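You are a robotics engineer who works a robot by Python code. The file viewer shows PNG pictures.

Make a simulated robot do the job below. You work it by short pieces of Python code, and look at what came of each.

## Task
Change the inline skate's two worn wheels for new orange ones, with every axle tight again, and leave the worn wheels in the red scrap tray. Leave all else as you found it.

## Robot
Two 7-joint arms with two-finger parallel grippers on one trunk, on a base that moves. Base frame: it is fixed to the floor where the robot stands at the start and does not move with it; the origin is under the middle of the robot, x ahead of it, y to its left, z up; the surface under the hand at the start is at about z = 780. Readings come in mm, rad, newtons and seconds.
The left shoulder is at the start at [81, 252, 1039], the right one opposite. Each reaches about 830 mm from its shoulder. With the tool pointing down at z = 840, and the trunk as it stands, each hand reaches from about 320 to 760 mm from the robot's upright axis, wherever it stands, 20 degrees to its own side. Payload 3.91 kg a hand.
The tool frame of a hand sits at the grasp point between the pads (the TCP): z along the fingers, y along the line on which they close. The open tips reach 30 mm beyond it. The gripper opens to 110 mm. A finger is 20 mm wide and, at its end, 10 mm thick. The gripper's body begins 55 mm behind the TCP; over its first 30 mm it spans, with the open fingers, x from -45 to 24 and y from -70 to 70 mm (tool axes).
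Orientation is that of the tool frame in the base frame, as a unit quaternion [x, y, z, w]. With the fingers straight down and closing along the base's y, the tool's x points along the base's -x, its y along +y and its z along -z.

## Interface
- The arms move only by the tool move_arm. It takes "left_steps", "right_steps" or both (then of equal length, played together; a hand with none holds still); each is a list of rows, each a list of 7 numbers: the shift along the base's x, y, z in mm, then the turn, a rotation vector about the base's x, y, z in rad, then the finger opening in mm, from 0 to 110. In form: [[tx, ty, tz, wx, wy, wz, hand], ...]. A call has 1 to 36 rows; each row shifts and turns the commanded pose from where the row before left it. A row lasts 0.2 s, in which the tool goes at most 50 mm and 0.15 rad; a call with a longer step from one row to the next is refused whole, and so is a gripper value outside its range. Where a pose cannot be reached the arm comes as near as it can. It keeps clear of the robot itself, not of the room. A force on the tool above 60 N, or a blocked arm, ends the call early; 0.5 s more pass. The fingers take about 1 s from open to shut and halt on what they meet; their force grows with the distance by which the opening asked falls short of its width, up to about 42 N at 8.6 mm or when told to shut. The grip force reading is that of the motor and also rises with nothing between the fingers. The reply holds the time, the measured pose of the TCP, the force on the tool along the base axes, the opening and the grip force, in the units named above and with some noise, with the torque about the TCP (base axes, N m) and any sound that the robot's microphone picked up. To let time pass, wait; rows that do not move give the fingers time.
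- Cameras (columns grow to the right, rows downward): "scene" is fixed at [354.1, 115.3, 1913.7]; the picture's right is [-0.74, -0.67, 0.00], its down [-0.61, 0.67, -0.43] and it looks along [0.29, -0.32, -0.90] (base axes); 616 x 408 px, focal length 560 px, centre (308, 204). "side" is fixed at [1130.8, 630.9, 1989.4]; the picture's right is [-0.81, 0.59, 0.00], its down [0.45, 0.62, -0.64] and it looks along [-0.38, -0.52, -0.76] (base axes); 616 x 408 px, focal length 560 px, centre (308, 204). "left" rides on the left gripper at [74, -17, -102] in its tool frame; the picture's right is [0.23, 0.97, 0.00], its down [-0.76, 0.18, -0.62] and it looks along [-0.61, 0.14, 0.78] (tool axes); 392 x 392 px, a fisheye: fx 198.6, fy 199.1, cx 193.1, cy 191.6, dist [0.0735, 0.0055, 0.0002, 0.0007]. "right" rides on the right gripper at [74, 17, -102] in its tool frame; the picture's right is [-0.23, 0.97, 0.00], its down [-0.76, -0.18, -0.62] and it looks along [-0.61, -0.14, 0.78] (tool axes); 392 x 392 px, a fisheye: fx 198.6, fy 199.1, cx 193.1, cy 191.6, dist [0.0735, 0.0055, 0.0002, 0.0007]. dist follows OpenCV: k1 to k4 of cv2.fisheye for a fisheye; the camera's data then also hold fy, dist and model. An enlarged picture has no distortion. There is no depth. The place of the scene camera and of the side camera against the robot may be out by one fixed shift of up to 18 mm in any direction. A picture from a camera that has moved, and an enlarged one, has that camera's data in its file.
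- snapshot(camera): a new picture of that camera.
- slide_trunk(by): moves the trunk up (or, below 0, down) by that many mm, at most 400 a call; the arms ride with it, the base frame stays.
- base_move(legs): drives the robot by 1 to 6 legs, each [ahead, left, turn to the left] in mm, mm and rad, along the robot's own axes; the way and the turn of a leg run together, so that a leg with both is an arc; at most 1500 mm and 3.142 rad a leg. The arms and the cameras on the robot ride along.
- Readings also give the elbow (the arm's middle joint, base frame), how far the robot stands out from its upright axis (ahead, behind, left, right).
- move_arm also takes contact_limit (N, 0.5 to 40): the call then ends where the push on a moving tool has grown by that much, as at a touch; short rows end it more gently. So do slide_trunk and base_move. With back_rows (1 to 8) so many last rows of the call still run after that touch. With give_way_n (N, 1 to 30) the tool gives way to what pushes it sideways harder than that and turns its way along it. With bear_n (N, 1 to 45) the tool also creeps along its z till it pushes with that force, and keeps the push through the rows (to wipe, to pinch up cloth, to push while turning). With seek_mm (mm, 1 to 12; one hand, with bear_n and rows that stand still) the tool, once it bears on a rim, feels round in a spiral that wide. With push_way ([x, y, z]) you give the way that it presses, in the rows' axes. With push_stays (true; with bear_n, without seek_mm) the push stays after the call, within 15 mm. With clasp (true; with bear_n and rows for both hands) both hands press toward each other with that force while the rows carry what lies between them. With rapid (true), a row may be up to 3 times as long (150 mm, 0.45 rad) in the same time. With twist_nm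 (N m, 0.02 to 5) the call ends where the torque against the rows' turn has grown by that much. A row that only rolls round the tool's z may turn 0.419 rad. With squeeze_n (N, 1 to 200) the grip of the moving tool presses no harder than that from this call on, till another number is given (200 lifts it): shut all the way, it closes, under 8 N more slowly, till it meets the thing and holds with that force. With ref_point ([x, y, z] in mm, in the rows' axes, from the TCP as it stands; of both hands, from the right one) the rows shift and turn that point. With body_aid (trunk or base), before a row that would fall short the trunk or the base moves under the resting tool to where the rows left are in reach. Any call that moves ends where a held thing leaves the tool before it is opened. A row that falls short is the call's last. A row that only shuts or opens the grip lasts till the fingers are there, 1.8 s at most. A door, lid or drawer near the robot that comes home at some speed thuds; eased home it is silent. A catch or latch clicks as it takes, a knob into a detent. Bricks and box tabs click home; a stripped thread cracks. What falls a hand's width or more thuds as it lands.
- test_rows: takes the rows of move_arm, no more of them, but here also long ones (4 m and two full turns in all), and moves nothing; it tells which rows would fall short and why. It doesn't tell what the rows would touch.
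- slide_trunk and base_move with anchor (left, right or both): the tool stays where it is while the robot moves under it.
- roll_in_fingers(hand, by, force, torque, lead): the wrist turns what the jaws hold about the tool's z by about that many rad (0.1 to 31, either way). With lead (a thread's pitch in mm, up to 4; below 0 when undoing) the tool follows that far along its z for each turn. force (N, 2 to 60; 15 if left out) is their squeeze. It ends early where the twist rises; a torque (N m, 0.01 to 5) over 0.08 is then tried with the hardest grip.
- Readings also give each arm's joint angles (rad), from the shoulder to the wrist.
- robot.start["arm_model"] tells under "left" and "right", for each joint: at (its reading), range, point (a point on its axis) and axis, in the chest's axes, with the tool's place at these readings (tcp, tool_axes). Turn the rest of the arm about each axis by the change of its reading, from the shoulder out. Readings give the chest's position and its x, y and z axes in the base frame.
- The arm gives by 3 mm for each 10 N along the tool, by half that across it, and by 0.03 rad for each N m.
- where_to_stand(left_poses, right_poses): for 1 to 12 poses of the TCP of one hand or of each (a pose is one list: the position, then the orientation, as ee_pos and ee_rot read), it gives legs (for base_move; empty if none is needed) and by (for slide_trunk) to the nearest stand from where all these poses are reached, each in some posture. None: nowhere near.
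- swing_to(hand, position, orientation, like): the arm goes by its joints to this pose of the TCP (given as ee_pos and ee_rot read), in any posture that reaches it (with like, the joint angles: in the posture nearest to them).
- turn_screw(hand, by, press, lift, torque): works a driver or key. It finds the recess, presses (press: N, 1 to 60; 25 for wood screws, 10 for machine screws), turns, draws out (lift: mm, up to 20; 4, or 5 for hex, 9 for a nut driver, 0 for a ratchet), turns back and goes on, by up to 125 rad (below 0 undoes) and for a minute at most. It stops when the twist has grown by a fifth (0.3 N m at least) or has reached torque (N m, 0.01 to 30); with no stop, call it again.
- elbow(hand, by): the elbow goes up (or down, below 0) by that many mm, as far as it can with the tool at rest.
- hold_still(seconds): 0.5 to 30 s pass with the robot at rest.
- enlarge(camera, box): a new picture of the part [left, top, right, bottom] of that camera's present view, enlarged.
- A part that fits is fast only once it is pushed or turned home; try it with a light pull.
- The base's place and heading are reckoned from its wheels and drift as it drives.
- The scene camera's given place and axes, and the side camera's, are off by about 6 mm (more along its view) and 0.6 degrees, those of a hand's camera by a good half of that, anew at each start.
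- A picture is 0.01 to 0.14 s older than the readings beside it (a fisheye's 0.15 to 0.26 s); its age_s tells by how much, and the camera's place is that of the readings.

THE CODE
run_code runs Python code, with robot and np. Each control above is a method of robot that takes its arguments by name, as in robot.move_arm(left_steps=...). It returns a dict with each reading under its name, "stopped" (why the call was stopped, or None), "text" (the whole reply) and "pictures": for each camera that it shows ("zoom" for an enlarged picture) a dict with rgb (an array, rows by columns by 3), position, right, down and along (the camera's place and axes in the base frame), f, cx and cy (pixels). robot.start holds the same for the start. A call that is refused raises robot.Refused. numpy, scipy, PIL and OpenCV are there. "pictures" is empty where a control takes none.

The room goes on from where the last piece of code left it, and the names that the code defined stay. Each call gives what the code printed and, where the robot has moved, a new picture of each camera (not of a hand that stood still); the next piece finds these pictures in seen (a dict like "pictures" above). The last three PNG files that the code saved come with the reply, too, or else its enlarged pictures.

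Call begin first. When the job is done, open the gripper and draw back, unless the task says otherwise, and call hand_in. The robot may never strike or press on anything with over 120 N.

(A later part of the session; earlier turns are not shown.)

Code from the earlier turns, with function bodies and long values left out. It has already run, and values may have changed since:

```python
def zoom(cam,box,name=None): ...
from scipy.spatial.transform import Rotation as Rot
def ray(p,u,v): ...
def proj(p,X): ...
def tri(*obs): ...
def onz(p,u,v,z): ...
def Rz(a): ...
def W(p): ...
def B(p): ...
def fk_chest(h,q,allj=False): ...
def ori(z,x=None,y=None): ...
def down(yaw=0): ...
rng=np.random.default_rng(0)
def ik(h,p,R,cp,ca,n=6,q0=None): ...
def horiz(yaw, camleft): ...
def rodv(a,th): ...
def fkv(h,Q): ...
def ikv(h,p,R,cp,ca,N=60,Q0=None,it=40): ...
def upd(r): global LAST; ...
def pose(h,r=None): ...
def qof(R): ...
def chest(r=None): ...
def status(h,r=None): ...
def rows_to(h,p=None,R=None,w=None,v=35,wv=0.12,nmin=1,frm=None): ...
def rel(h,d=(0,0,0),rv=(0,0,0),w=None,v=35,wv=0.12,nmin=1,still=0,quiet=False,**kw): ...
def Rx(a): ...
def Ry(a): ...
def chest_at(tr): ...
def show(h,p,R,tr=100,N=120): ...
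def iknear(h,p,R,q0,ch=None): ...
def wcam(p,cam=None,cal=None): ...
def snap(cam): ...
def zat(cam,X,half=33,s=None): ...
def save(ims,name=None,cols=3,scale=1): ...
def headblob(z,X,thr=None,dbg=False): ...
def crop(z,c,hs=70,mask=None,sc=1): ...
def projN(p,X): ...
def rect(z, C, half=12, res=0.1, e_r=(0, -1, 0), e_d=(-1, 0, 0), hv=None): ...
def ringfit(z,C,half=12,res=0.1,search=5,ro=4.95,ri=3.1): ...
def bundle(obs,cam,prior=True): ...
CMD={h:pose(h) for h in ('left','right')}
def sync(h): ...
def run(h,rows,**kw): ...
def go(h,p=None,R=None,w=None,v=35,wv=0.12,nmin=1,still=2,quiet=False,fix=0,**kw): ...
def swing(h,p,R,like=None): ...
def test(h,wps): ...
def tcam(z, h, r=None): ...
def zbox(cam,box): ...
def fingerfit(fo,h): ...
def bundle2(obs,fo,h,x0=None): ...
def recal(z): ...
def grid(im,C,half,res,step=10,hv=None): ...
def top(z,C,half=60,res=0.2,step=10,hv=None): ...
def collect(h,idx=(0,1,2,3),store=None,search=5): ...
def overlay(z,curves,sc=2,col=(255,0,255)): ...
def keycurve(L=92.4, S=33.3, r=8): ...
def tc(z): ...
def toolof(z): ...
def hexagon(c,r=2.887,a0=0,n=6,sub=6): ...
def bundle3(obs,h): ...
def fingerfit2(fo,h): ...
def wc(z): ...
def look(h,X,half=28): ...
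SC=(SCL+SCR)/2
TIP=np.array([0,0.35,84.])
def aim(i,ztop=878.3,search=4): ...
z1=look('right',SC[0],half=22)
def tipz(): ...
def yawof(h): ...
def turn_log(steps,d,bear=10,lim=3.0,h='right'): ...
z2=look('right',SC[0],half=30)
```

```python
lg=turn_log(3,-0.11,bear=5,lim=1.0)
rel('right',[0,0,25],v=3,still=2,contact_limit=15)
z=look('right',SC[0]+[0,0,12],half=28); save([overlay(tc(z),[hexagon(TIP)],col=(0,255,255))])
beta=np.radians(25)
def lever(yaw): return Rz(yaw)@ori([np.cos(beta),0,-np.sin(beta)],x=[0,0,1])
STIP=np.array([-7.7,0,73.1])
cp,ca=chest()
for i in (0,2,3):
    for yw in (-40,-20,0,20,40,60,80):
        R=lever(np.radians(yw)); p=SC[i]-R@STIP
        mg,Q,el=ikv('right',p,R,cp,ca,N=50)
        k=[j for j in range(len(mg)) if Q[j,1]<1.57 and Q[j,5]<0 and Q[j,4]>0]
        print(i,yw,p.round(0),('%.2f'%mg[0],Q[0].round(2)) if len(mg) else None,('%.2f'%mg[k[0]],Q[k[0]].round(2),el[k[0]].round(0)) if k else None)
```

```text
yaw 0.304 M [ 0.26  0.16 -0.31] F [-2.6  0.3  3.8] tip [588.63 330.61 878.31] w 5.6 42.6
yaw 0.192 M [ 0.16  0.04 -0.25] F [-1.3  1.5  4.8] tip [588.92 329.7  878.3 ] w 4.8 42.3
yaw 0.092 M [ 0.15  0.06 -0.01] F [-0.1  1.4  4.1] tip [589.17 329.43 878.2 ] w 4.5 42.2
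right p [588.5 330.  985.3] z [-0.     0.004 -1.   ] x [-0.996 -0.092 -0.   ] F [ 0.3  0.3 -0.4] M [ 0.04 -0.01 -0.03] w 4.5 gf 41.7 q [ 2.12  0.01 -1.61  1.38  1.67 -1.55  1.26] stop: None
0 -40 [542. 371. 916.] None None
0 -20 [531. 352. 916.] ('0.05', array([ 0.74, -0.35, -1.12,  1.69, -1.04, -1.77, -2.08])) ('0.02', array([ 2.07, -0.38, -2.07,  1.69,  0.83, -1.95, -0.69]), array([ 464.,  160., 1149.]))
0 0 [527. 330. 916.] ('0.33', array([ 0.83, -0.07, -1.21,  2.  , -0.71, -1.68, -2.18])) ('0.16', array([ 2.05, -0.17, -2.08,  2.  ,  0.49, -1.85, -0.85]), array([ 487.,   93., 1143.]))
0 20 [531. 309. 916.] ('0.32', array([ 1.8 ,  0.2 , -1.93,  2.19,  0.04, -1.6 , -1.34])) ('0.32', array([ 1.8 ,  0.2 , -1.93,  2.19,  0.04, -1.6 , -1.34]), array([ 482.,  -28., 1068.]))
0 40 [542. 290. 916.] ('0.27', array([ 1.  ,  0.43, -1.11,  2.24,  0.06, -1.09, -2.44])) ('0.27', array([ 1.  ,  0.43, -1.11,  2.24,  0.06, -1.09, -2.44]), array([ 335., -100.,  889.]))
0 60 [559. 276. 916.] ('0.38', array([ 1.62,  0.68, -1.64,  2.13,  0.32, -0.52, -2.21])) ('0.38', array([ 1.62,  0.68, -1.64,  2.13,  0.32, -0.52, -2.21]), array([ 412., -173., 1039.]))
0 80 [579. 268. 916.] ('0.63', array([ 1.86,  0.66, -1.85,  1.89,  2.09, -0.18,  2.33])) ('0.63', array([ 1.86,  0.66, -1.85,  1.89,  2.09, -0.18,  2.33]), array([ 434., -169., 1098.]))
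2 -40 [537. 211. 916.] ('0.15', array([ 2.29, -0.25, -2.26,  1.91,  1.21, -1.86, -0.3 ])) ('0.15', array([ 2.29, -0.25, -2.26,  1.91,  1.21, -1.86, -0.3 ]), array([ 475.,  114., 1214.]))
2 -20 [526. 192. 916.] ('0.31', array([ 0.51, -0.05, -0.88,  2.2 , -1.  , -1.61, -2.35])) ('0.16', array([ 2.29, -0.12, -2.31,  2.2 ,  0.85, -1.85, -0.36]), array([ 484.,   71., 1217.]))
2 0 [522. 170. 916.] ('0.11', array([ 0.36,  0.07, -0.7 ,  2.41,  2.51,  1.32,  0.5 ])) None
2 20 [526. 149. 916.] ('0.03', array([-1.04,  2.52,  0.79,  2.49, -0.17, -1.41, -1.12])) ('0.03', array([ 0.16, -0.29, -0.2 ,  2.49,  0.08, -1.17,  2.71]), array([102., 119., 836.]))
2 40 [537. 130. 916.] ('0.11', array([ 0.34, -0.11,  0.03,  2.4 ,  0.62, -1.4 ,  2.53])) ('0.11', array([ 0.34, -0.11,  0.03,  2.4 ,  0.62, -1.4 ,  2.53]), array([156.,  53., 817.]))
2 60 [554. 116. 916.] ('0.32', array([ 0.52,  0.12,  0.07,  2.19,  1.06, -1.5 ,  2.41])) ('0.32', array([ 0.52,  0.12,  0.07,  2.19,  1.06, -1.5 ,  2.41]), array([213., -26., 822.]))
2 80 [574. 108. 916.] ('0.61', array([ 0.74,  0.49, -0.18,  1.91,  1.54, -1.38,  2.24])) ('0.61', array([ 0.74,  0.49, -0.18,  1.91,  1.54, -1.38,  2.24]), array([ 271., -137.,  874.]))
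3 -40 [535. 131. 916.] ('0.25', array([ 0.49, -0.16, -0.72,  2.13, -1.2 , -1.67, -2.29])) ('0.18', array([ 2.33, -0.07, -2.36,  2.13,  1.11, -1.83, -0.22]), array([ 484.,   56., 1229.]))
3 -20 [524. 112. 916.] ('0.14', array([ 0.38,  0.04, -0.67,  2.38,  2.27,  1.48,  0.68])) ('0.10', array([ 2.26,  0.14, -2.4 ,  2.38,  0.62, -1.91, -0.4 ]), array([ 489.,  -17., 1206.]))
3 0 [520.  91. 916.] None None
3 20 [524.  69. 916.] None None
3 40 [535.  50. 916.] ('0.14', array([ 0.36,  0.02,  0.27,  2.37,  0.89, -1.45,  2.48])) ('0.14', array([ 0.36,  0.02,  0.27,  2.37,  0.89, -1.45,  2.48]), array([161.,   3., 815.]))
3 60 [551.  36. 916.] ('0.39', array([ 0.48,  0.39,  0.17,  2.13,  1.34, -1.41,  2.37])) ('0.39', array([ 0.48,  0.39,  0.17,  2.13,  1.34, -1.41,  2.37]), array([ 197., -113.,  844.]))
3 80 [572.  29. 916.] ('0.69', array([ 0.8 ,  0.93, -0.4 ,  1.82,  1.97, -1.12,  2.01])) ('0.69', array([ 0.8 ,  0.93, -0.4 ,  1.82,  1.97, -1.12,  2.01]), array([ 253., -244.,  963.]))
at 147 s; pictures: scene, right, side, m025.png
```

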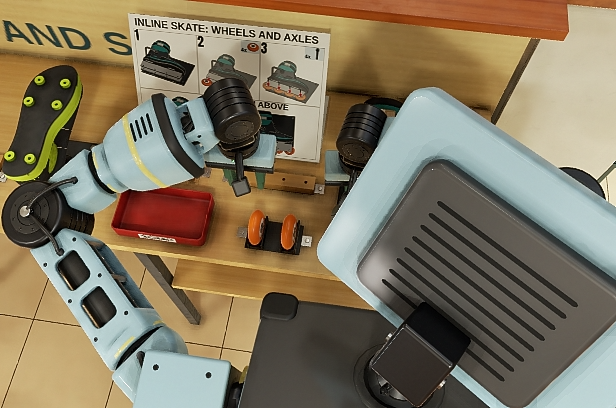

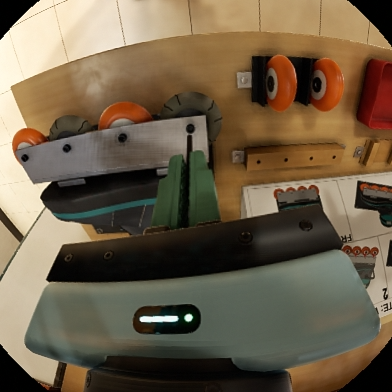

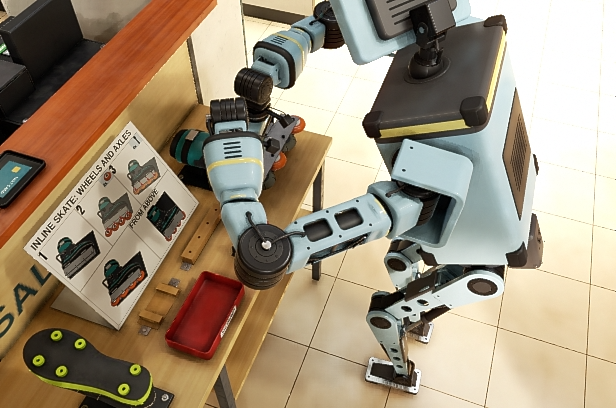

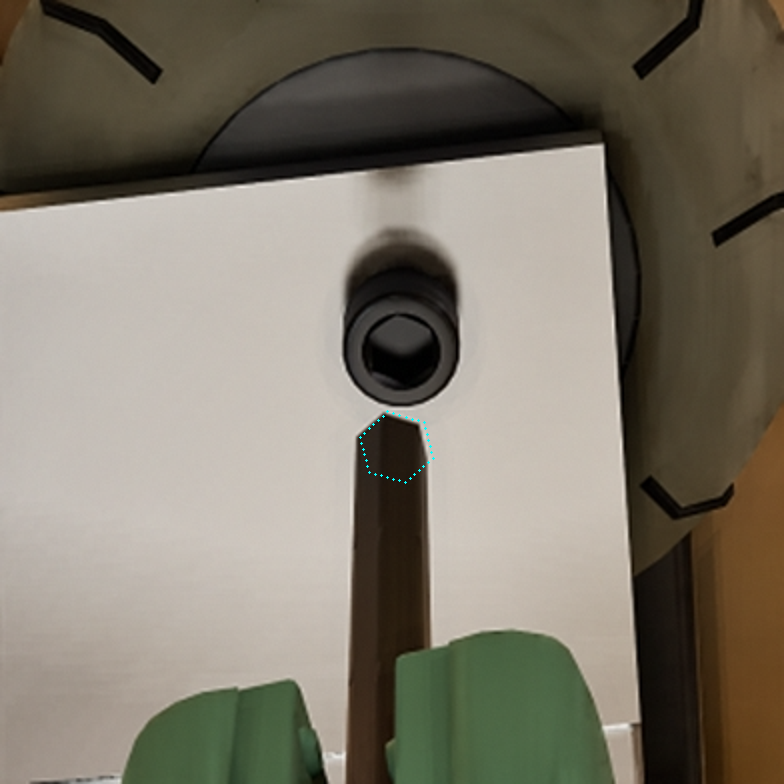

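```python
def lever(yaw,b): return Rz(yaw)@ori([np.cos(b),0,-np.sin(b)],x=[0,0,1])
def stip(b,out=30):
    ex=np.array([9,0,30.])+out*np.array([np.sin(b),0,np.cos(b)]); return ex+33.3*np.array([-np.cos(b),0,np.sin(b)])
def track(h,poses,q0,cp,ca):
    q=np.array(q0)[None]+rng.normal(0,0.15,(6,7)); out=[]
    for p,R in poses:
        mg,Q,el=ikv(h,p,R,cp,ca,Q0=q,it=25)
        if len(mg)==0: out.append(None); continue
        out.append((mg[0],Q[0],el[0])); q=Q[0][None]+rng.normal(0,0.03,(3,7))
    return out
cp0,ca0=chest()
for dx,dy in ((-50,0),(-100,0),(-100,60)):
  for b in (25,35):
    b=np.radians(b)
    for i in (0,2):
        yws=np.arange(70,-31,-10)
        o=track('right',[(SC[i]-lever(np.radians(y),b)@stip(b),lever(np.radians(y),b)) for y in yws],[1.7,0.6,-1.6,2.0,0.5,-0.6,-2.2],cp0+[dx,dy,0],ca0)
        print(dx,dy,round(np.degrees(b)),i,' '.join('%.2f'%a[0] if a else ' -- ' for a in o), o[1][1].round(2) if o[1] else None, o[7][1].round(2) if o[7] else None)
```

```text
-50 0 25 0 0.59 0.56 0.47 0.42 0.42 0.45 0.39 0.28 0.23 0.09  --  [ 1.8   0.61 -1.79  1.95  0.29 -0.36 -2.06] [ 1.17  0.01 -1.33  1.88 -0.4  -1.73 -1.91]
-50 0 25 2 0.46 0.49 0.37 0.27 0.20 0.17 0.18 0.24 0.26 0.34 0.25 [ 2.01  1.01 -2.05  2.02 -0.08  0.01 -1.73] [ 1.22  0.53 -1.34  2.28 -0.24 -1.66 -1.81]
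-50 0 35 0 0.37 0.56 0.48 0.44 0.43 0.46 0.37 0.26 0.24 0.14 0.05 [ 2.01  0.54 -1.93  1.95  0.63 -0.42 -2.18] [ 1.81  0.02 -1.76  1.88  0.39 -1.74 -1.3 ]
-50 0 35 2 0.17 0.16 0.36 0.26 0.20 0.18 0.19 0.23 0.18 0.22 0.27 [ 2.36  0.85 -2.41  2.04  0.05 -0.03 -1.65] [ 1.62  0.55 -1.6   2.28  0.19 -1.7  -1.53]
-100 0 25 0 0.52 0.67 0.65 0.59 0.57 0.59 0.51 0.35 0.25 0.15 0.02 [ 1.91  0.54 -1.89  1.77  0.29 -0.21 -1.96] [ 1.39  0.05 -1.43  1.75 -0.18 -1.65 -1.74]
-100 0 25 2 0.52 0.56 0.55 0.44 0.36 0.33 0.33 0.38 0.28 0.25 0.29 [ 1.99  0.92 -2.    1.83 -0.19  0.11 -1.58] [ 1.39  0.54 -1.42  2.13 -0.11 -1.55 -1.71]
-100 0 35 0 0.26 0.44 0.66 0.61 0.59 0.61 0.52 0.38 0.30 0.20 0.08 [ 2.16  0.42 -2.12  1.76  0.63 -0.21 -2.04] [ 1.77  0.05 -1.69  1.74  0.35 -1.63 -1.43]
-100 0 35 2 0.31 0.26 0.20 0.44 0.37 0.34 0.34 0.39 0.30 0.23 0.27 [ 2.28  0.79 -2.31  1.85 -0.44  0.09 -1.14] [ 1.67  0.55 -1.6   2.13  0.25 -1.55 -1.56]
-100 60 25 0 0.46 0.61 0.59 0.51 0.47 0.47 0.51 0.37 0.27 0.26 0.12 [ 1.95  0.68 -1.95  1.81  0.25 -0.1  -1.94] [ 1.37  0.22 -1.4   1.92 -0.17 -1.64 -1.76]
-100 60 25 2 0.59 0.70 0.53 0.45 0.36 0.30 0.28 0.30 0.35 0.21 0.29 [ 1.89  1.06 -1.86  1.79 -0.41  0.28 -1.44] [ 1.42  0.74 -1.45  2.21 -0.08 -1.44 -1.66]
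-100 60 35 0 0.25 0.32 0.58 0.52 0.49 0.49 0.53 0.37 0.27 0.26 0.23 [ 2.25  0.54 -2.25  1.81  0.37 -0.1  -1.8 ] [ 1.71  0.23 -1.63  1.91  0.29 -1.63 -1.5 ]
-100 60 35 2 0.41 0.55 0.07 0.26 0.36 0.31 0.29 0.31 0.36 0.23 0.23 [ 2.08  1.01 -2.02  1.81 -0.88  0.32 -0.88] [ 1.62  0.74 -1.54  2.2   0.24 -1.45 -1.63]
at 147 s; pictures: none, as the robot has not moved
```

```python
C1=np.array([560,290,1060.]); s2=np.sqrt(0.5)
kz=np.array([0,s2,-s2]); kx=np.array([0,-s2,-s2])
RR1=ori(kz,x=kx); PR1=C1+8.4*kz
RL1=ori(kx,x=kz); PL1=C1-45*kx
RL2=ori(kx,x=-kz); kz2=-kz
RR2=ori(-np.cos(beta)*kz2-np.sin(beta)*kx,x=kx); ELB=np.array([9+30*np.sin(beta),0,30+30*np.cos(beta)]); PR2=C1-RR2@ELB
print(PR1,PL1,PR2,RR2[:,2],RR2[:,0])
RLm_=Rot.from_rotvec(kx*np.pi/2).as_matrix()@RL1; RLn_=Rot.from_rotvec(-kx*np.pi/2).as_matrix()@RL1
print(RLm_[:,0],RLn_[:,0])
test('right',[([570,260,1050],down(0)),(PR1,RR1),(PR1-160*kz,RR1),(PR2-130*RR2[:,2],RR2),(PR2,RR2)])
test('left',[(PL1-80*kx,RL1),(PL1,RL1),(PL1,RLm_),(PL1,RL2)])
test('left',[(PL1-80*kx,RL1),(PL1,RL1),(PL1,RLn_),(PL1,RL2)])
```

```text
[ 560.    295.94 1054.06] [ 560.    321.82 1091.82] [ 560.     243.674 1099.931] [ 0.     0.94  -0.342] [ 0.    -0.342 -0.94 ]
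[ 1.  0. -0.] [-1.  0. -0.]
every row is in reach
left hand would fall short: row 1, 2, 3, 4 (row 1: the arm would meet the other arm; short by 13.0 mm and 0.14 rad; the last pose is in reach with the trunk moved by -100.0 mm; with body_aid the robot looks for a place from which the rows are in reach)
left hand would fall short: row 1, 2, 3, 4 (row 1: the arm would meet the other arm; short by 13.0 mm and 0.14 rad; the last pose is in reach with the trunk moved by -100.0 mm; with body_aid the robot looks for a place from which the rows are in reach)
at 147 s; pictures: scene, side
```

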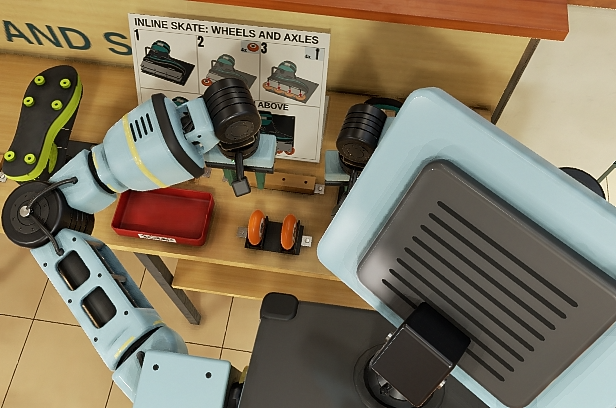

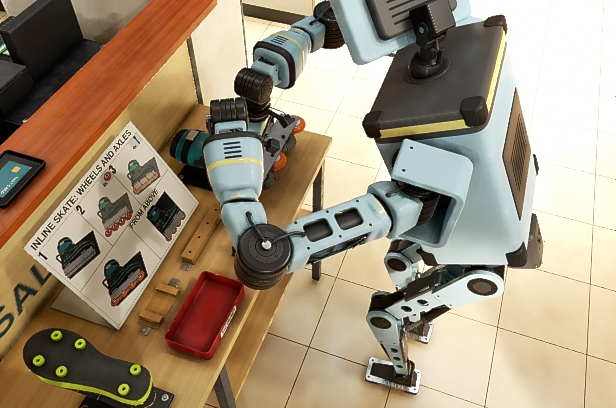

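```python
go('right',[570,260,1050],down(0),still=0,quiet=True)
go('right',PR1,RR1,fix=1)
test('left',[(PL1-80*kx,RL1),(PL1,RL1),(PL1,RLm_),(PL1,RL2)])
test('left',[(PL1-80*kx,RL1),(PL1,RL1),(PL1,RLn_),(PL1,RL2)])
```

```text
right p [ 560.7  296.2 1053.6] z [-0.004  0.709 -0.705] x [-0.005 -0.705 -0.709] F [ 0.3  0.6 -1. ] M [ 0.01  0.01 -0.01] w 4.5 gf 41.6 q [ 1.89  0.49 -1.29  1.87  1.72 -1.05 -0.26] stop: None
left hand would fall short: row 4 (row 4: joint 7 at its end (1 is at the shoulder); short by 0.0 mm and 0.384 rad; another posture of the arm reaches the last pose; with body_aid the robot looks for a place from which the rows are in reach)
every row is in reach
at 153 s; pictures: scene, right, side
```

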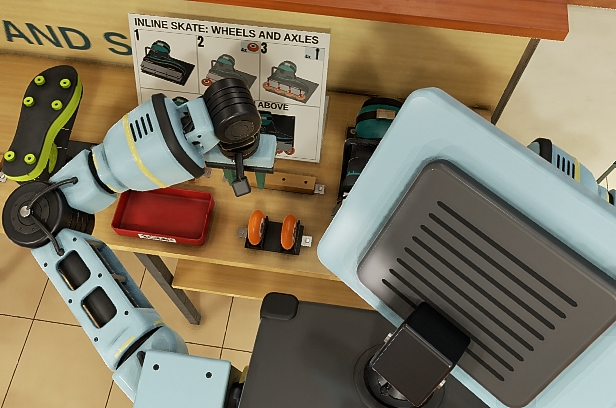

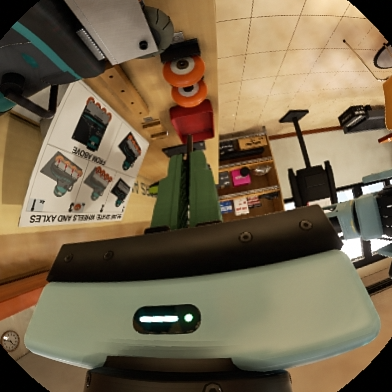

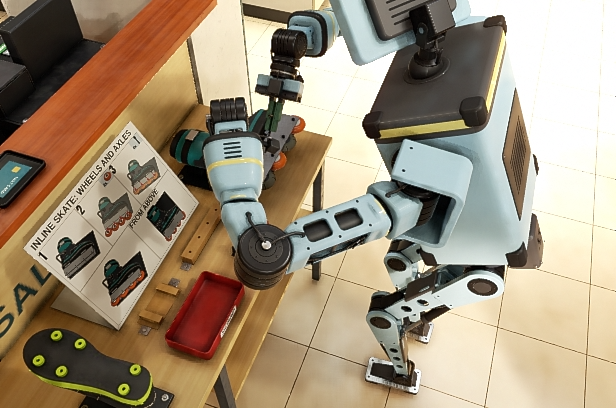

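```python
go('left',PL1-80*kx,RL1,w=24,still=0,quiet=True)
go('left',PL1-35*kx,RL1,w=24,v=15,still=3,fix=1)
pR,RRm=pose('right'); kc=pR+(np.array([0,0.2,-8.4])+keycurve())@RRm.T
zl=look('left',C1+25*kz,half=60)
ax=zl['tp']+np.array([[0,0,t] for t in np.arange(30,85,5)])@zl['tR'].T
I=overlay(zl,[kc]); I2=overlay(zl,[ax],col=(0,255,255)); save([I,I2])
```

```text
left p [ 560.4  346.3 1117.2] z [ 0.003 -0.705 -0.71 ] x [ 0.001  0.71  -0.705] F [-0.   0.1  0.1] M [-0.04  0.04  0.  ] w 23.7 gf 0.1 q [ 1.83  0.78 -1.02  1.98  1.88 -1.27 -0.35] stop: None
at 158 s; pictures: scene, left, side, m026.png
```

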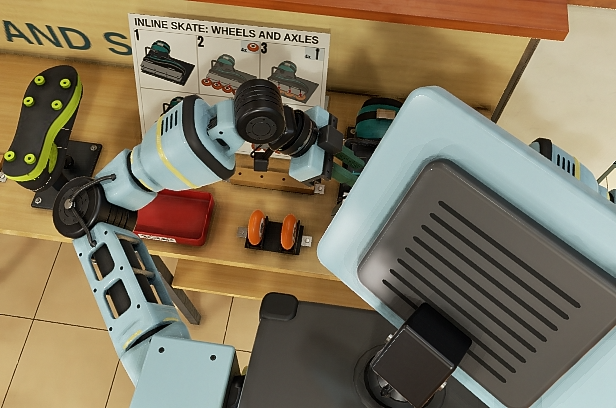

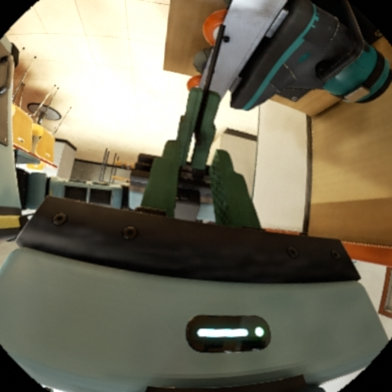

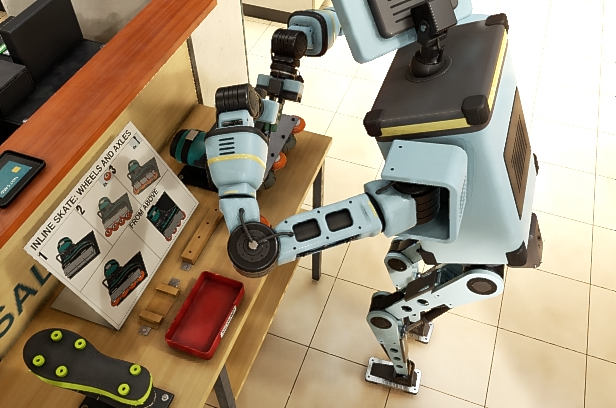

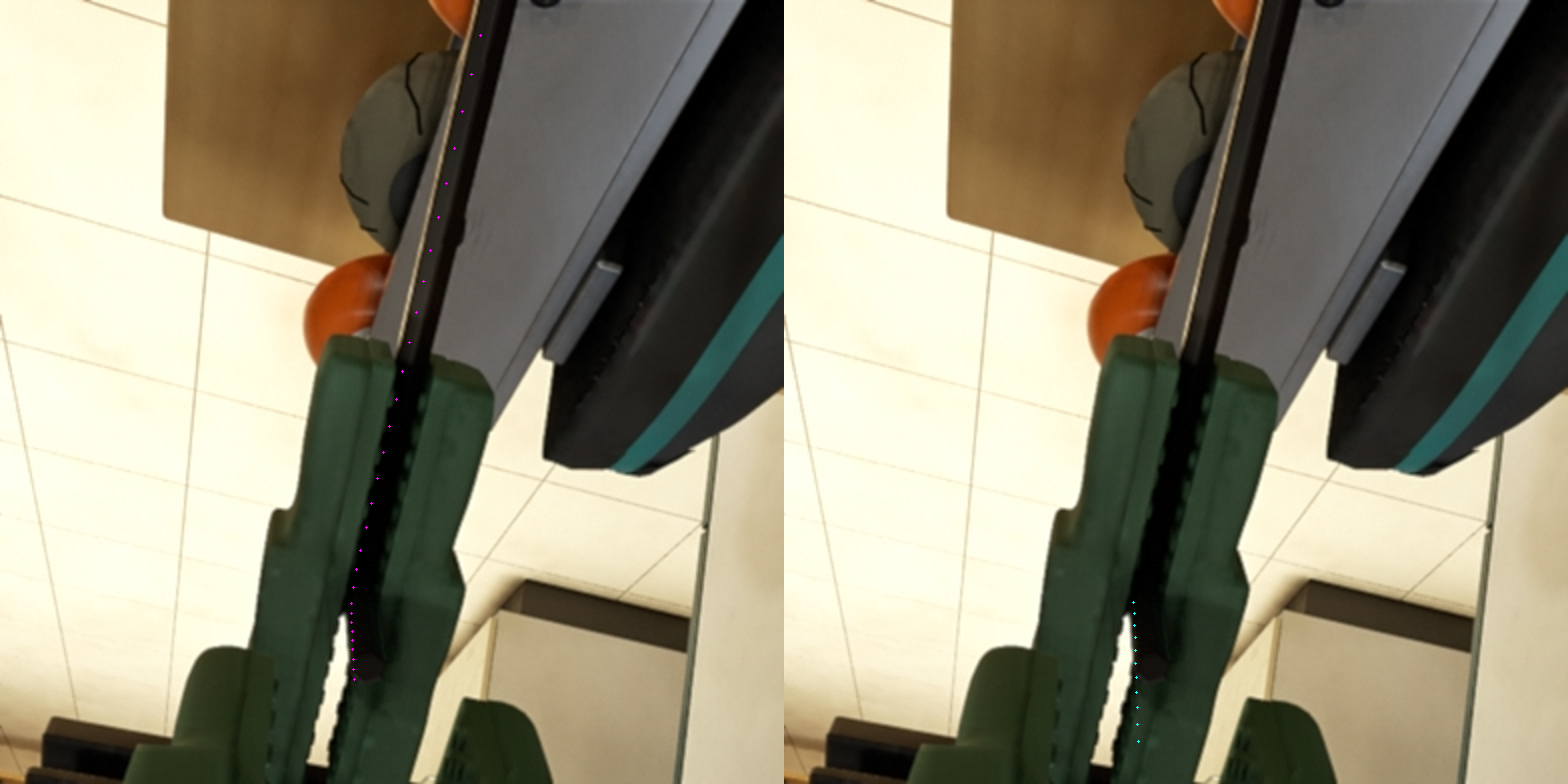

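```python
print(onz(tc(zl),368/2,667/2,47.5))
e=onz(tc(zl),368/2,667/2,47.5)
rel('left',zl['tR']@np.array([e[0],e[1],34]),v=6,still=2,contact_limit=5)
go('left',w=0,still=3,squeeze_n=200); status('right')
HO1={'left':pose('left'),'right':pose('right')}
zl=look('left',C1+25*kz,half=60); save([zl],scale=2)
```

```text
[ 3.294  1.594 47.5  ]
left p [ 561.5  324.9 1090.3] z [ 0.003 -0.705 -0.71 ] x [ 0.001  0.71  -0.705] F [-1.3  0.3  0.1] M [ 0.02 -0.    0.  ] w 23.7 gf 0.0 q [ 1.83  0.74 -1.09  1.99  1.83 -1.21 -0.33] stop: None
left p [ 561.2  326.1 1090.9] z [-0.    -0.706 -0.708] x [ 0.002  0.708 -0.706] F [-0.7  0.1  0.1] M [-0.    0.05 -0.11] w 3.6 gf 42.1 q [ 1.83  0.74 -1.09  1.99  1.83 -1.21 -0.33] stop: None
right p [ 560.4  296.3 1053.8] z [ 0.003  0.707 -0.707] x [-0.007 -0.707 -0.707] F [-0.  -0.4  1. ] M [ 0.02 -0.03  0.11] w 4.1 gf 42.2 q [ 1.89  0.49 -1.29  1.88  1.71 -1.04 -0.25] stop: None
at 161 s; pictures: scene, left, side, m027.png
```

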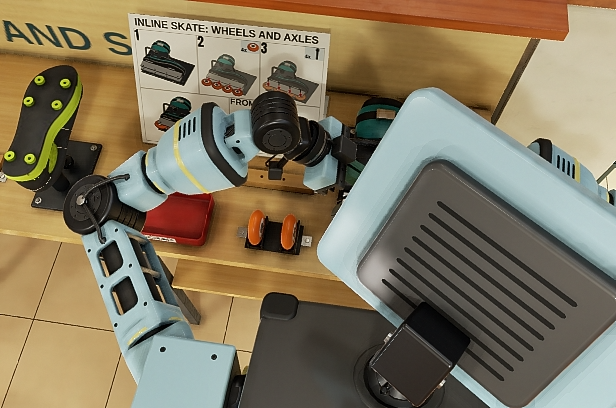

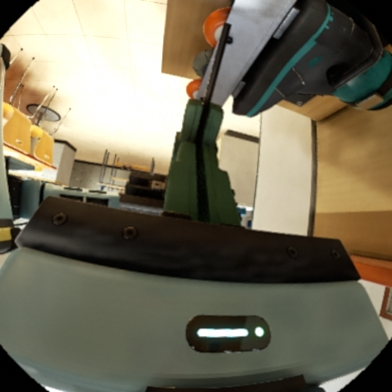

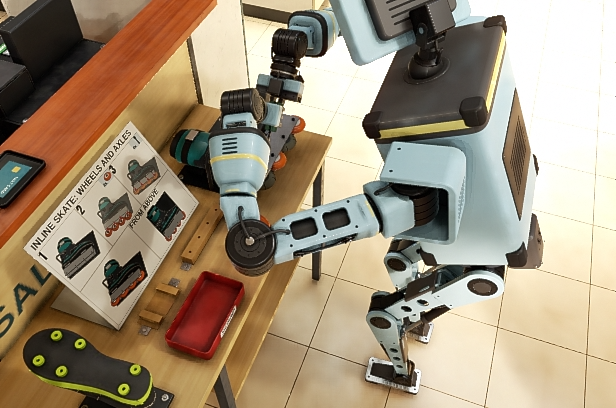

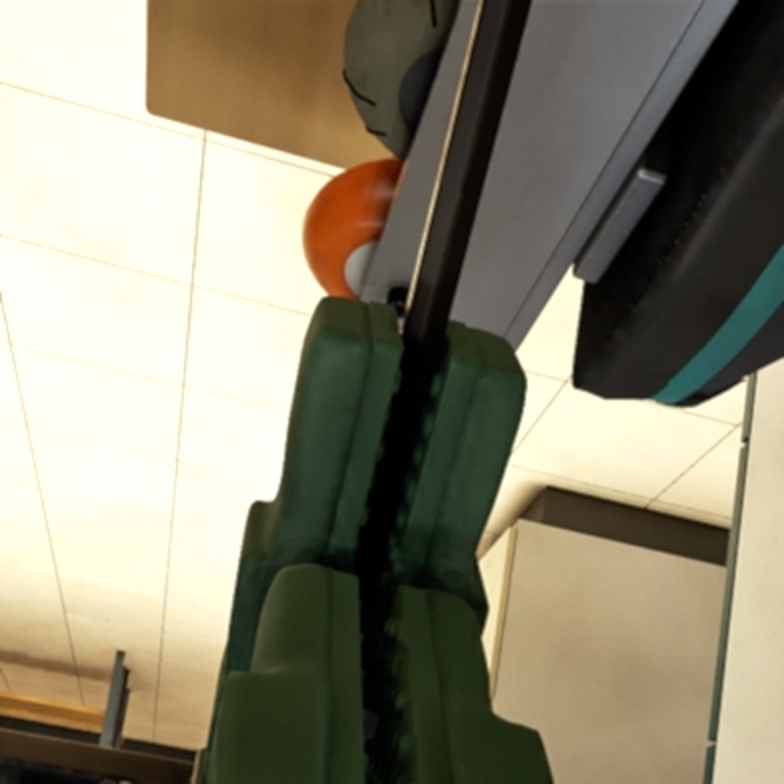

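```python
go('right',w=24,still=3); status('left')
za=look('left',C1+45*kz,half=70)
sync('right'); rel('right',-160*kz,v=20,still=1)
sync('left'); pl=CMD['left'][0]
go('left',PL1,RLn_,wv=0.15,still=0,quiet=True); go('left',PL1,RL2,wv=0.15,fix=1)
go('right',PR2-110*RR2[:,2],RR2,still=3,fix=1)
zl=look('left',C1+45*kz2,half=70); zr=look('right',C1+40*kz2,half=45)
save([za,zl,zr],scale=1.4)
```

```text
right p [ 560.4  296.3 1053.8] z [ 0.003  0.707 -0.707] x [-0.007 -0.707 -0.707] F [0.5 1.  0.1] M [0.01 0.01 0.01] w 24.2 gf 0.1 q [ 1.89  0.49 -1.29  1.88  1.71 -1.04 -0.25] stop: None
left p [ 561.3  326.2 1091. ] z [ 0.003 -0.705 -0.71 ] x [ 0.001  0.71  -0.705] F [-0.5 -0.  -0.8] M [ 0.02 -0.    0.02] w 3.6 gf 42.0 q [ 1.83  0.74 -1.09  1.99  1.83 -1.21 -0.33] stop: None
right p [ 560.1  183.8 1168.2] z [-0.001  0.708 -0.706] x [-0.006 -0.706 -0.708] F [-0.2 -0.1  0. ] M [ 0.01 -0.02  0.  ] w 24.2 gf 0.1 q [ 2.03  0.72 -1.09  1.87  2.02 -1.3  -0.37] stop: None
left p [ 561.   323.3 1092.7] z [-0.002 -0.706 -0.708] x [ 0.006 -0.708  0.706] F [ 0.7 -0.1  0.3] M [ 0.01 -0.02  0.  ] w 3.6 gf 41.6 q [ 2.09  0.8  -1.4   1.99  1.98 -1.02  2.75] stop: None
right p [ 561.1  141.4 1137.2] z [-0.001  0.94  -0.341] x [ 0.002 -0.341 -0.94 ] F [-0.3 -0.4  0.5] M [ 0.02 -0.02  0.03] w 24.2 gf 0.1 q [ 1.63  0.93 -0.89  1.96  2.24 -1.   -0.74] stop: None
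at 173 s; pictures: scene, right, left, side, m028.png
```

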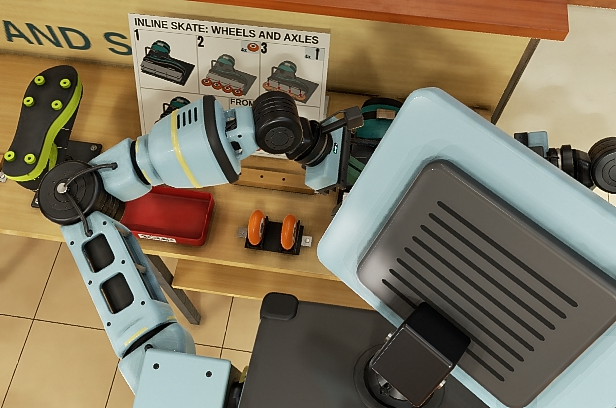

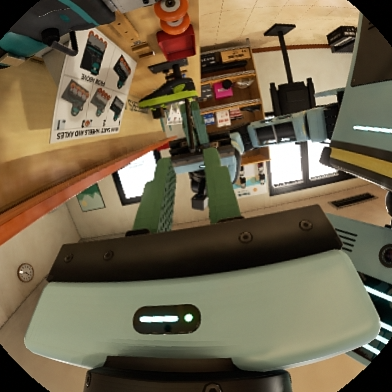

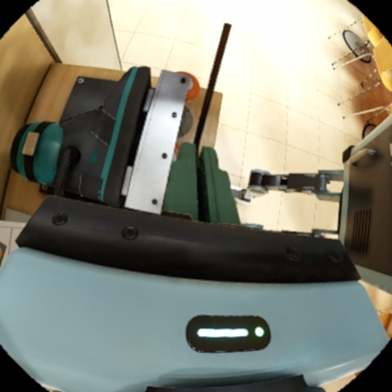

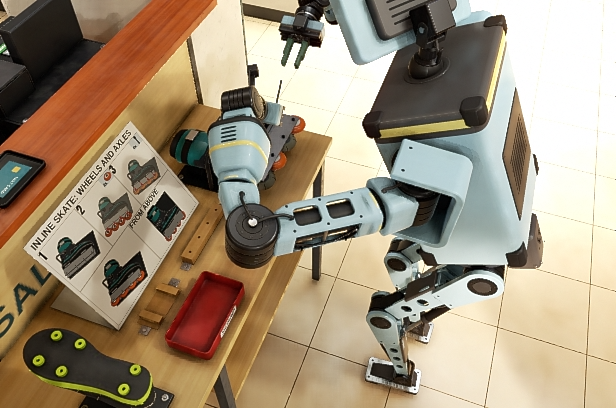

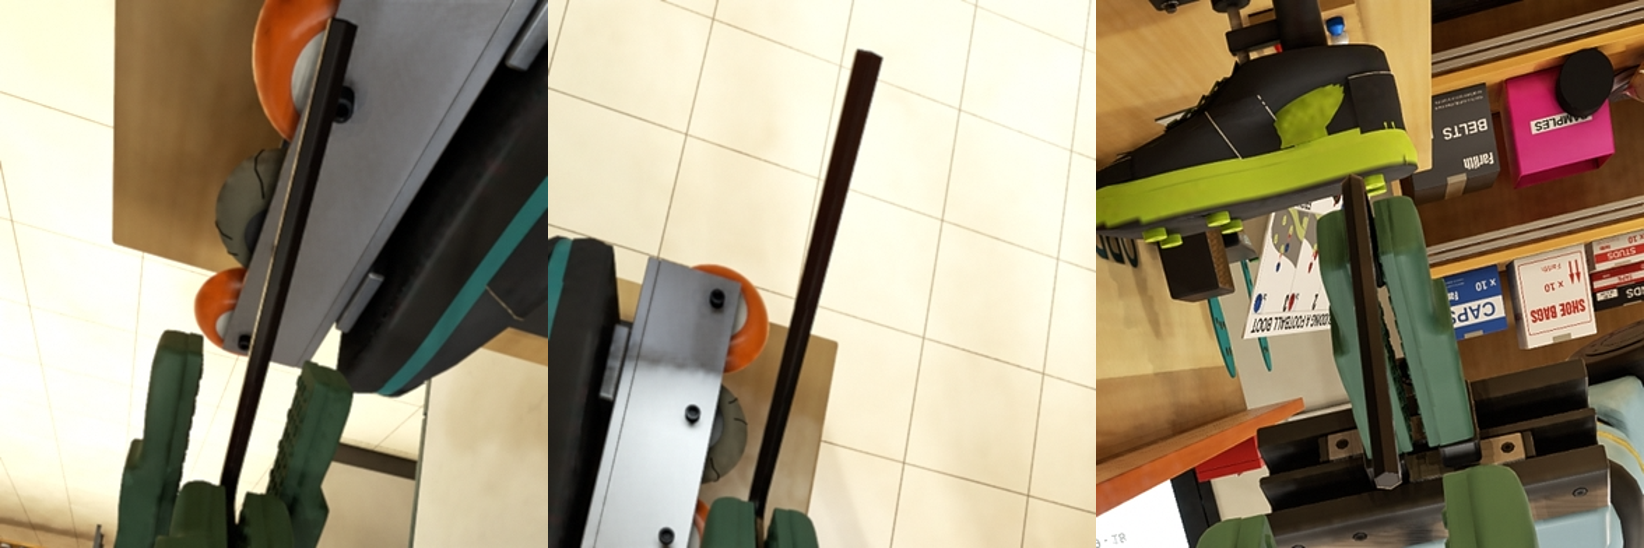

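```python
T,e=tri((zl,(869-548)/1.4,54/1.4),(zr,(1388-1096)/1.4,480/1.4)); print('tip',T,e,'nominal',C1+92.4*kz2)
def plane_of(z,a,b):
    o,d1=ray(z,*a); _,d2=ray(z,*b); n=np.cross(d1,d2); return o,n/np.linalg.norm(n)
pL,RLm=zl['tp'],zl['tR']
print('tip in left',RLm.T@(T-pL))
for zz in (42,44,46,48): print(onz(tc(zl),(869-548)/1.4,54/1.4,zz),onz(tc(zl),(757-548)/1.4,497/1.4,zz))
kc=pL+(np.array([-3.0,0,46])+keycurve()@np.column_stack([[0,0,1],[0,-1,0],[1,0,0]]).T)@RLm.T
save([overlay(zl,[kc]),overlay(zr,[kc])])
```

```text
tip [ 561.344  224.534 1122.864] [0.157 0.157] nominal [ 560.     224.663 1125.337]
tip in left [91.488 -0.22  48.267]
[90.435 -0.824 42.   ] [ 6.289 -0.864 42.   ]
[90.772 -0.581 44.   ] [ 5.416 -0.622 44.   ]
[91.108 -0.337 46.   ] [ 4.543 -0.379 46.   ]
[91.445 -0.094 48.   ] [ 3.67  -0.136 48.   ]
at 173 s; pictures: m029.png
```

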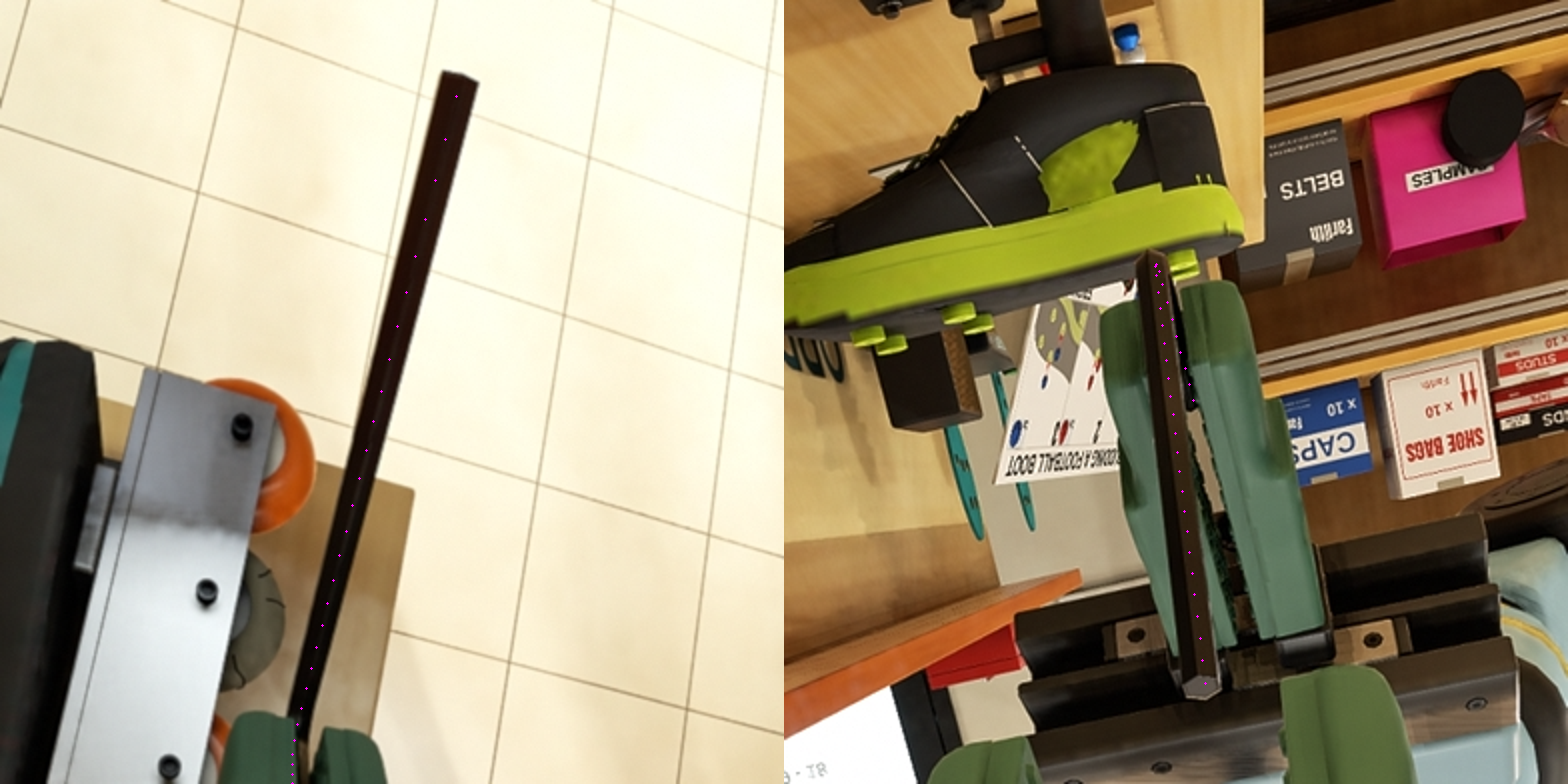

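```python
C2=pL+RLm@np.array([-1,0,47.5]); PR2=C2-RR2@ELB
go('right',PR2-40*RR2[:,2],RR2,v=20,still=0,quiet=True)
go('right',PR2,RR2,v=8,still=3,contact_limit=5)
zr=look('right',C2+20*kz2,half=45); zl=look('left',C2+45*kz2,half=70)
Kr=np.column_stack([[np.cos(beta),0,-np.sin(beta)],[0,-1,0],[-np.sin(beta),0,-np.cos(beta)]]); print(np.linalg.det(Kr))
kct=ELB+keycurve()@Kr.T
save([overlay(tc(zr),[kct]),overlay(zl,[zr['tp']+kct@zr['tR'].T])])
```

```text
right p [ 560.4  246.1 1097. ] z [ 0.003  0.941 -0.34 ] x [ 0.    -0.34  -0.941] F [ 0.2 -0.5 -0.1] M [ 0.01  0.01 -0.01] w 24.2 gf 0.1 q [ 1.64  0.71 -1.06  1.98  1.97 -0.8  -0.57] stop: None
0.9999999999999999
at 177 s; pictures: scene, right, side, m030.png
```

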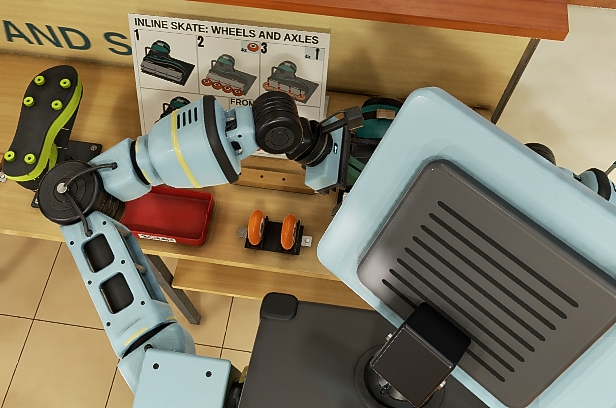

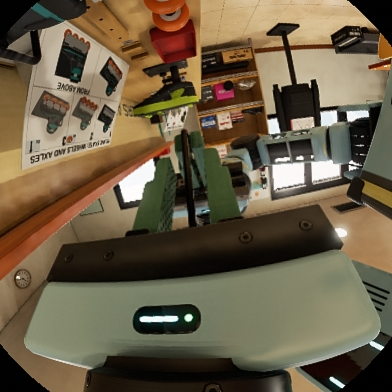

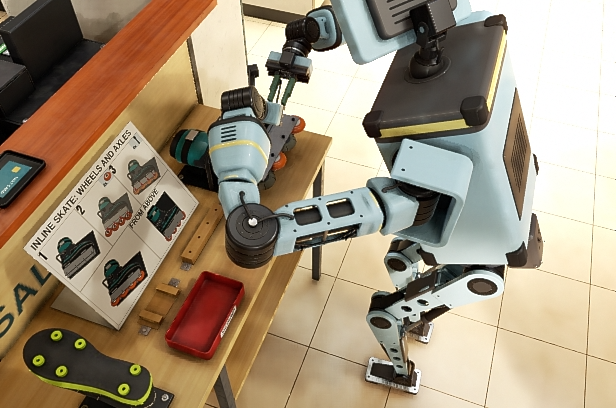

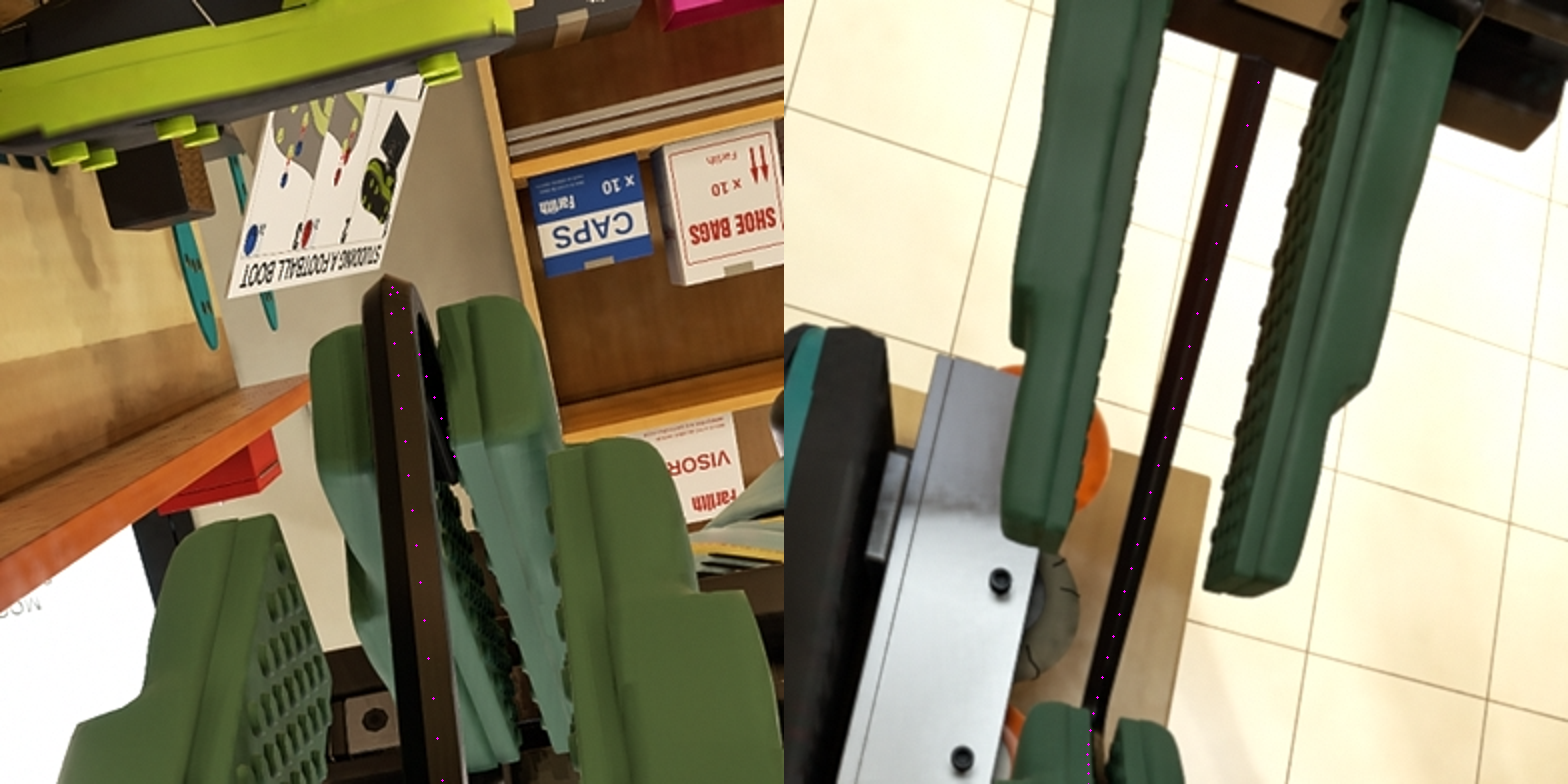

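```python
go('right',w=0,still=3,squeeze_n=200); status('left')
HO2={'left':pose('left'),'right':pose('right')}
go('left',w=40,still=3); sync('left')
rel('left',-40*kx,v=15,still=3); status('right')
pR,RRm=pose('right')
zr=look('right',pR+RRm@kct[-4],half=25); zl=look('left',pR+RRm@kct[1],half=55)
save([overlay(tc(zr),[kct]),overlay(zl,[zr['tp']+kct@zr['tR'].T])])
```

```text
right p [ 560.5  246.  1097.1] z [ 0.001  0.94  -0.342] x [ 0.003 -0.342 -0.94 ] F [1.2 0.2 0.5] M [ 0.01 -0.06 -0.01] w 4.0 gf 42.1 q [ 1.64  0.71 -1.06  1.98  1.97 -0.8  -0.57] stop: None
left p [ 560.5  323.3 1092.3] z [-0.001 -0.705 -0.709] x [ 0.006 -0.709  0.705] F [-0.1  0.3 -1.1] M [0.01 0.04 0.01] w 3.6 gf 42.1 q [ 2.08  0.8  -1.4   1.99  1.98 -1.01  2.75] stop: None
left p [ 560.5  323.3 1092.3] z [-0.001 -0.705 -0.709] x [ 0.006 -0.709  0.705] F [ 0.1 -0.7 -1.2] M [-0.04 -0.02  0.03] w 39.6 gf 0.0 q [ 2.08  0.8  -1.4   1.99  1.98 -1.01  2.75] stop: None
left p [ 560.1  350.8 1119.6] z [-0.001 -0.705 -0.709] x [ 0.006 -0.709  0.705] F [-0.3  0.1  0.6] M [-0.03 -0.02  0.03] w 39.6 gf 0.1 q [ 2.1   0.86 -1.35  1.98  2.06 -1.09  2.7 ] stop: None
right p [ 560.4  246.  1097. ] z [-0.001  0.94  -0.341] x [ 0.002 -0.341 -0.94 ] F [-0.1 -0.3 -0.5] M [-0.02  0.   -0.03] w 4.0 gf 42.1 q [ 1.64  0.71 -1.06  1.98  1.97 -0.8  -0.57] stop: None
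at 181 s; pictures: scene, right, left, side, m031.png
```

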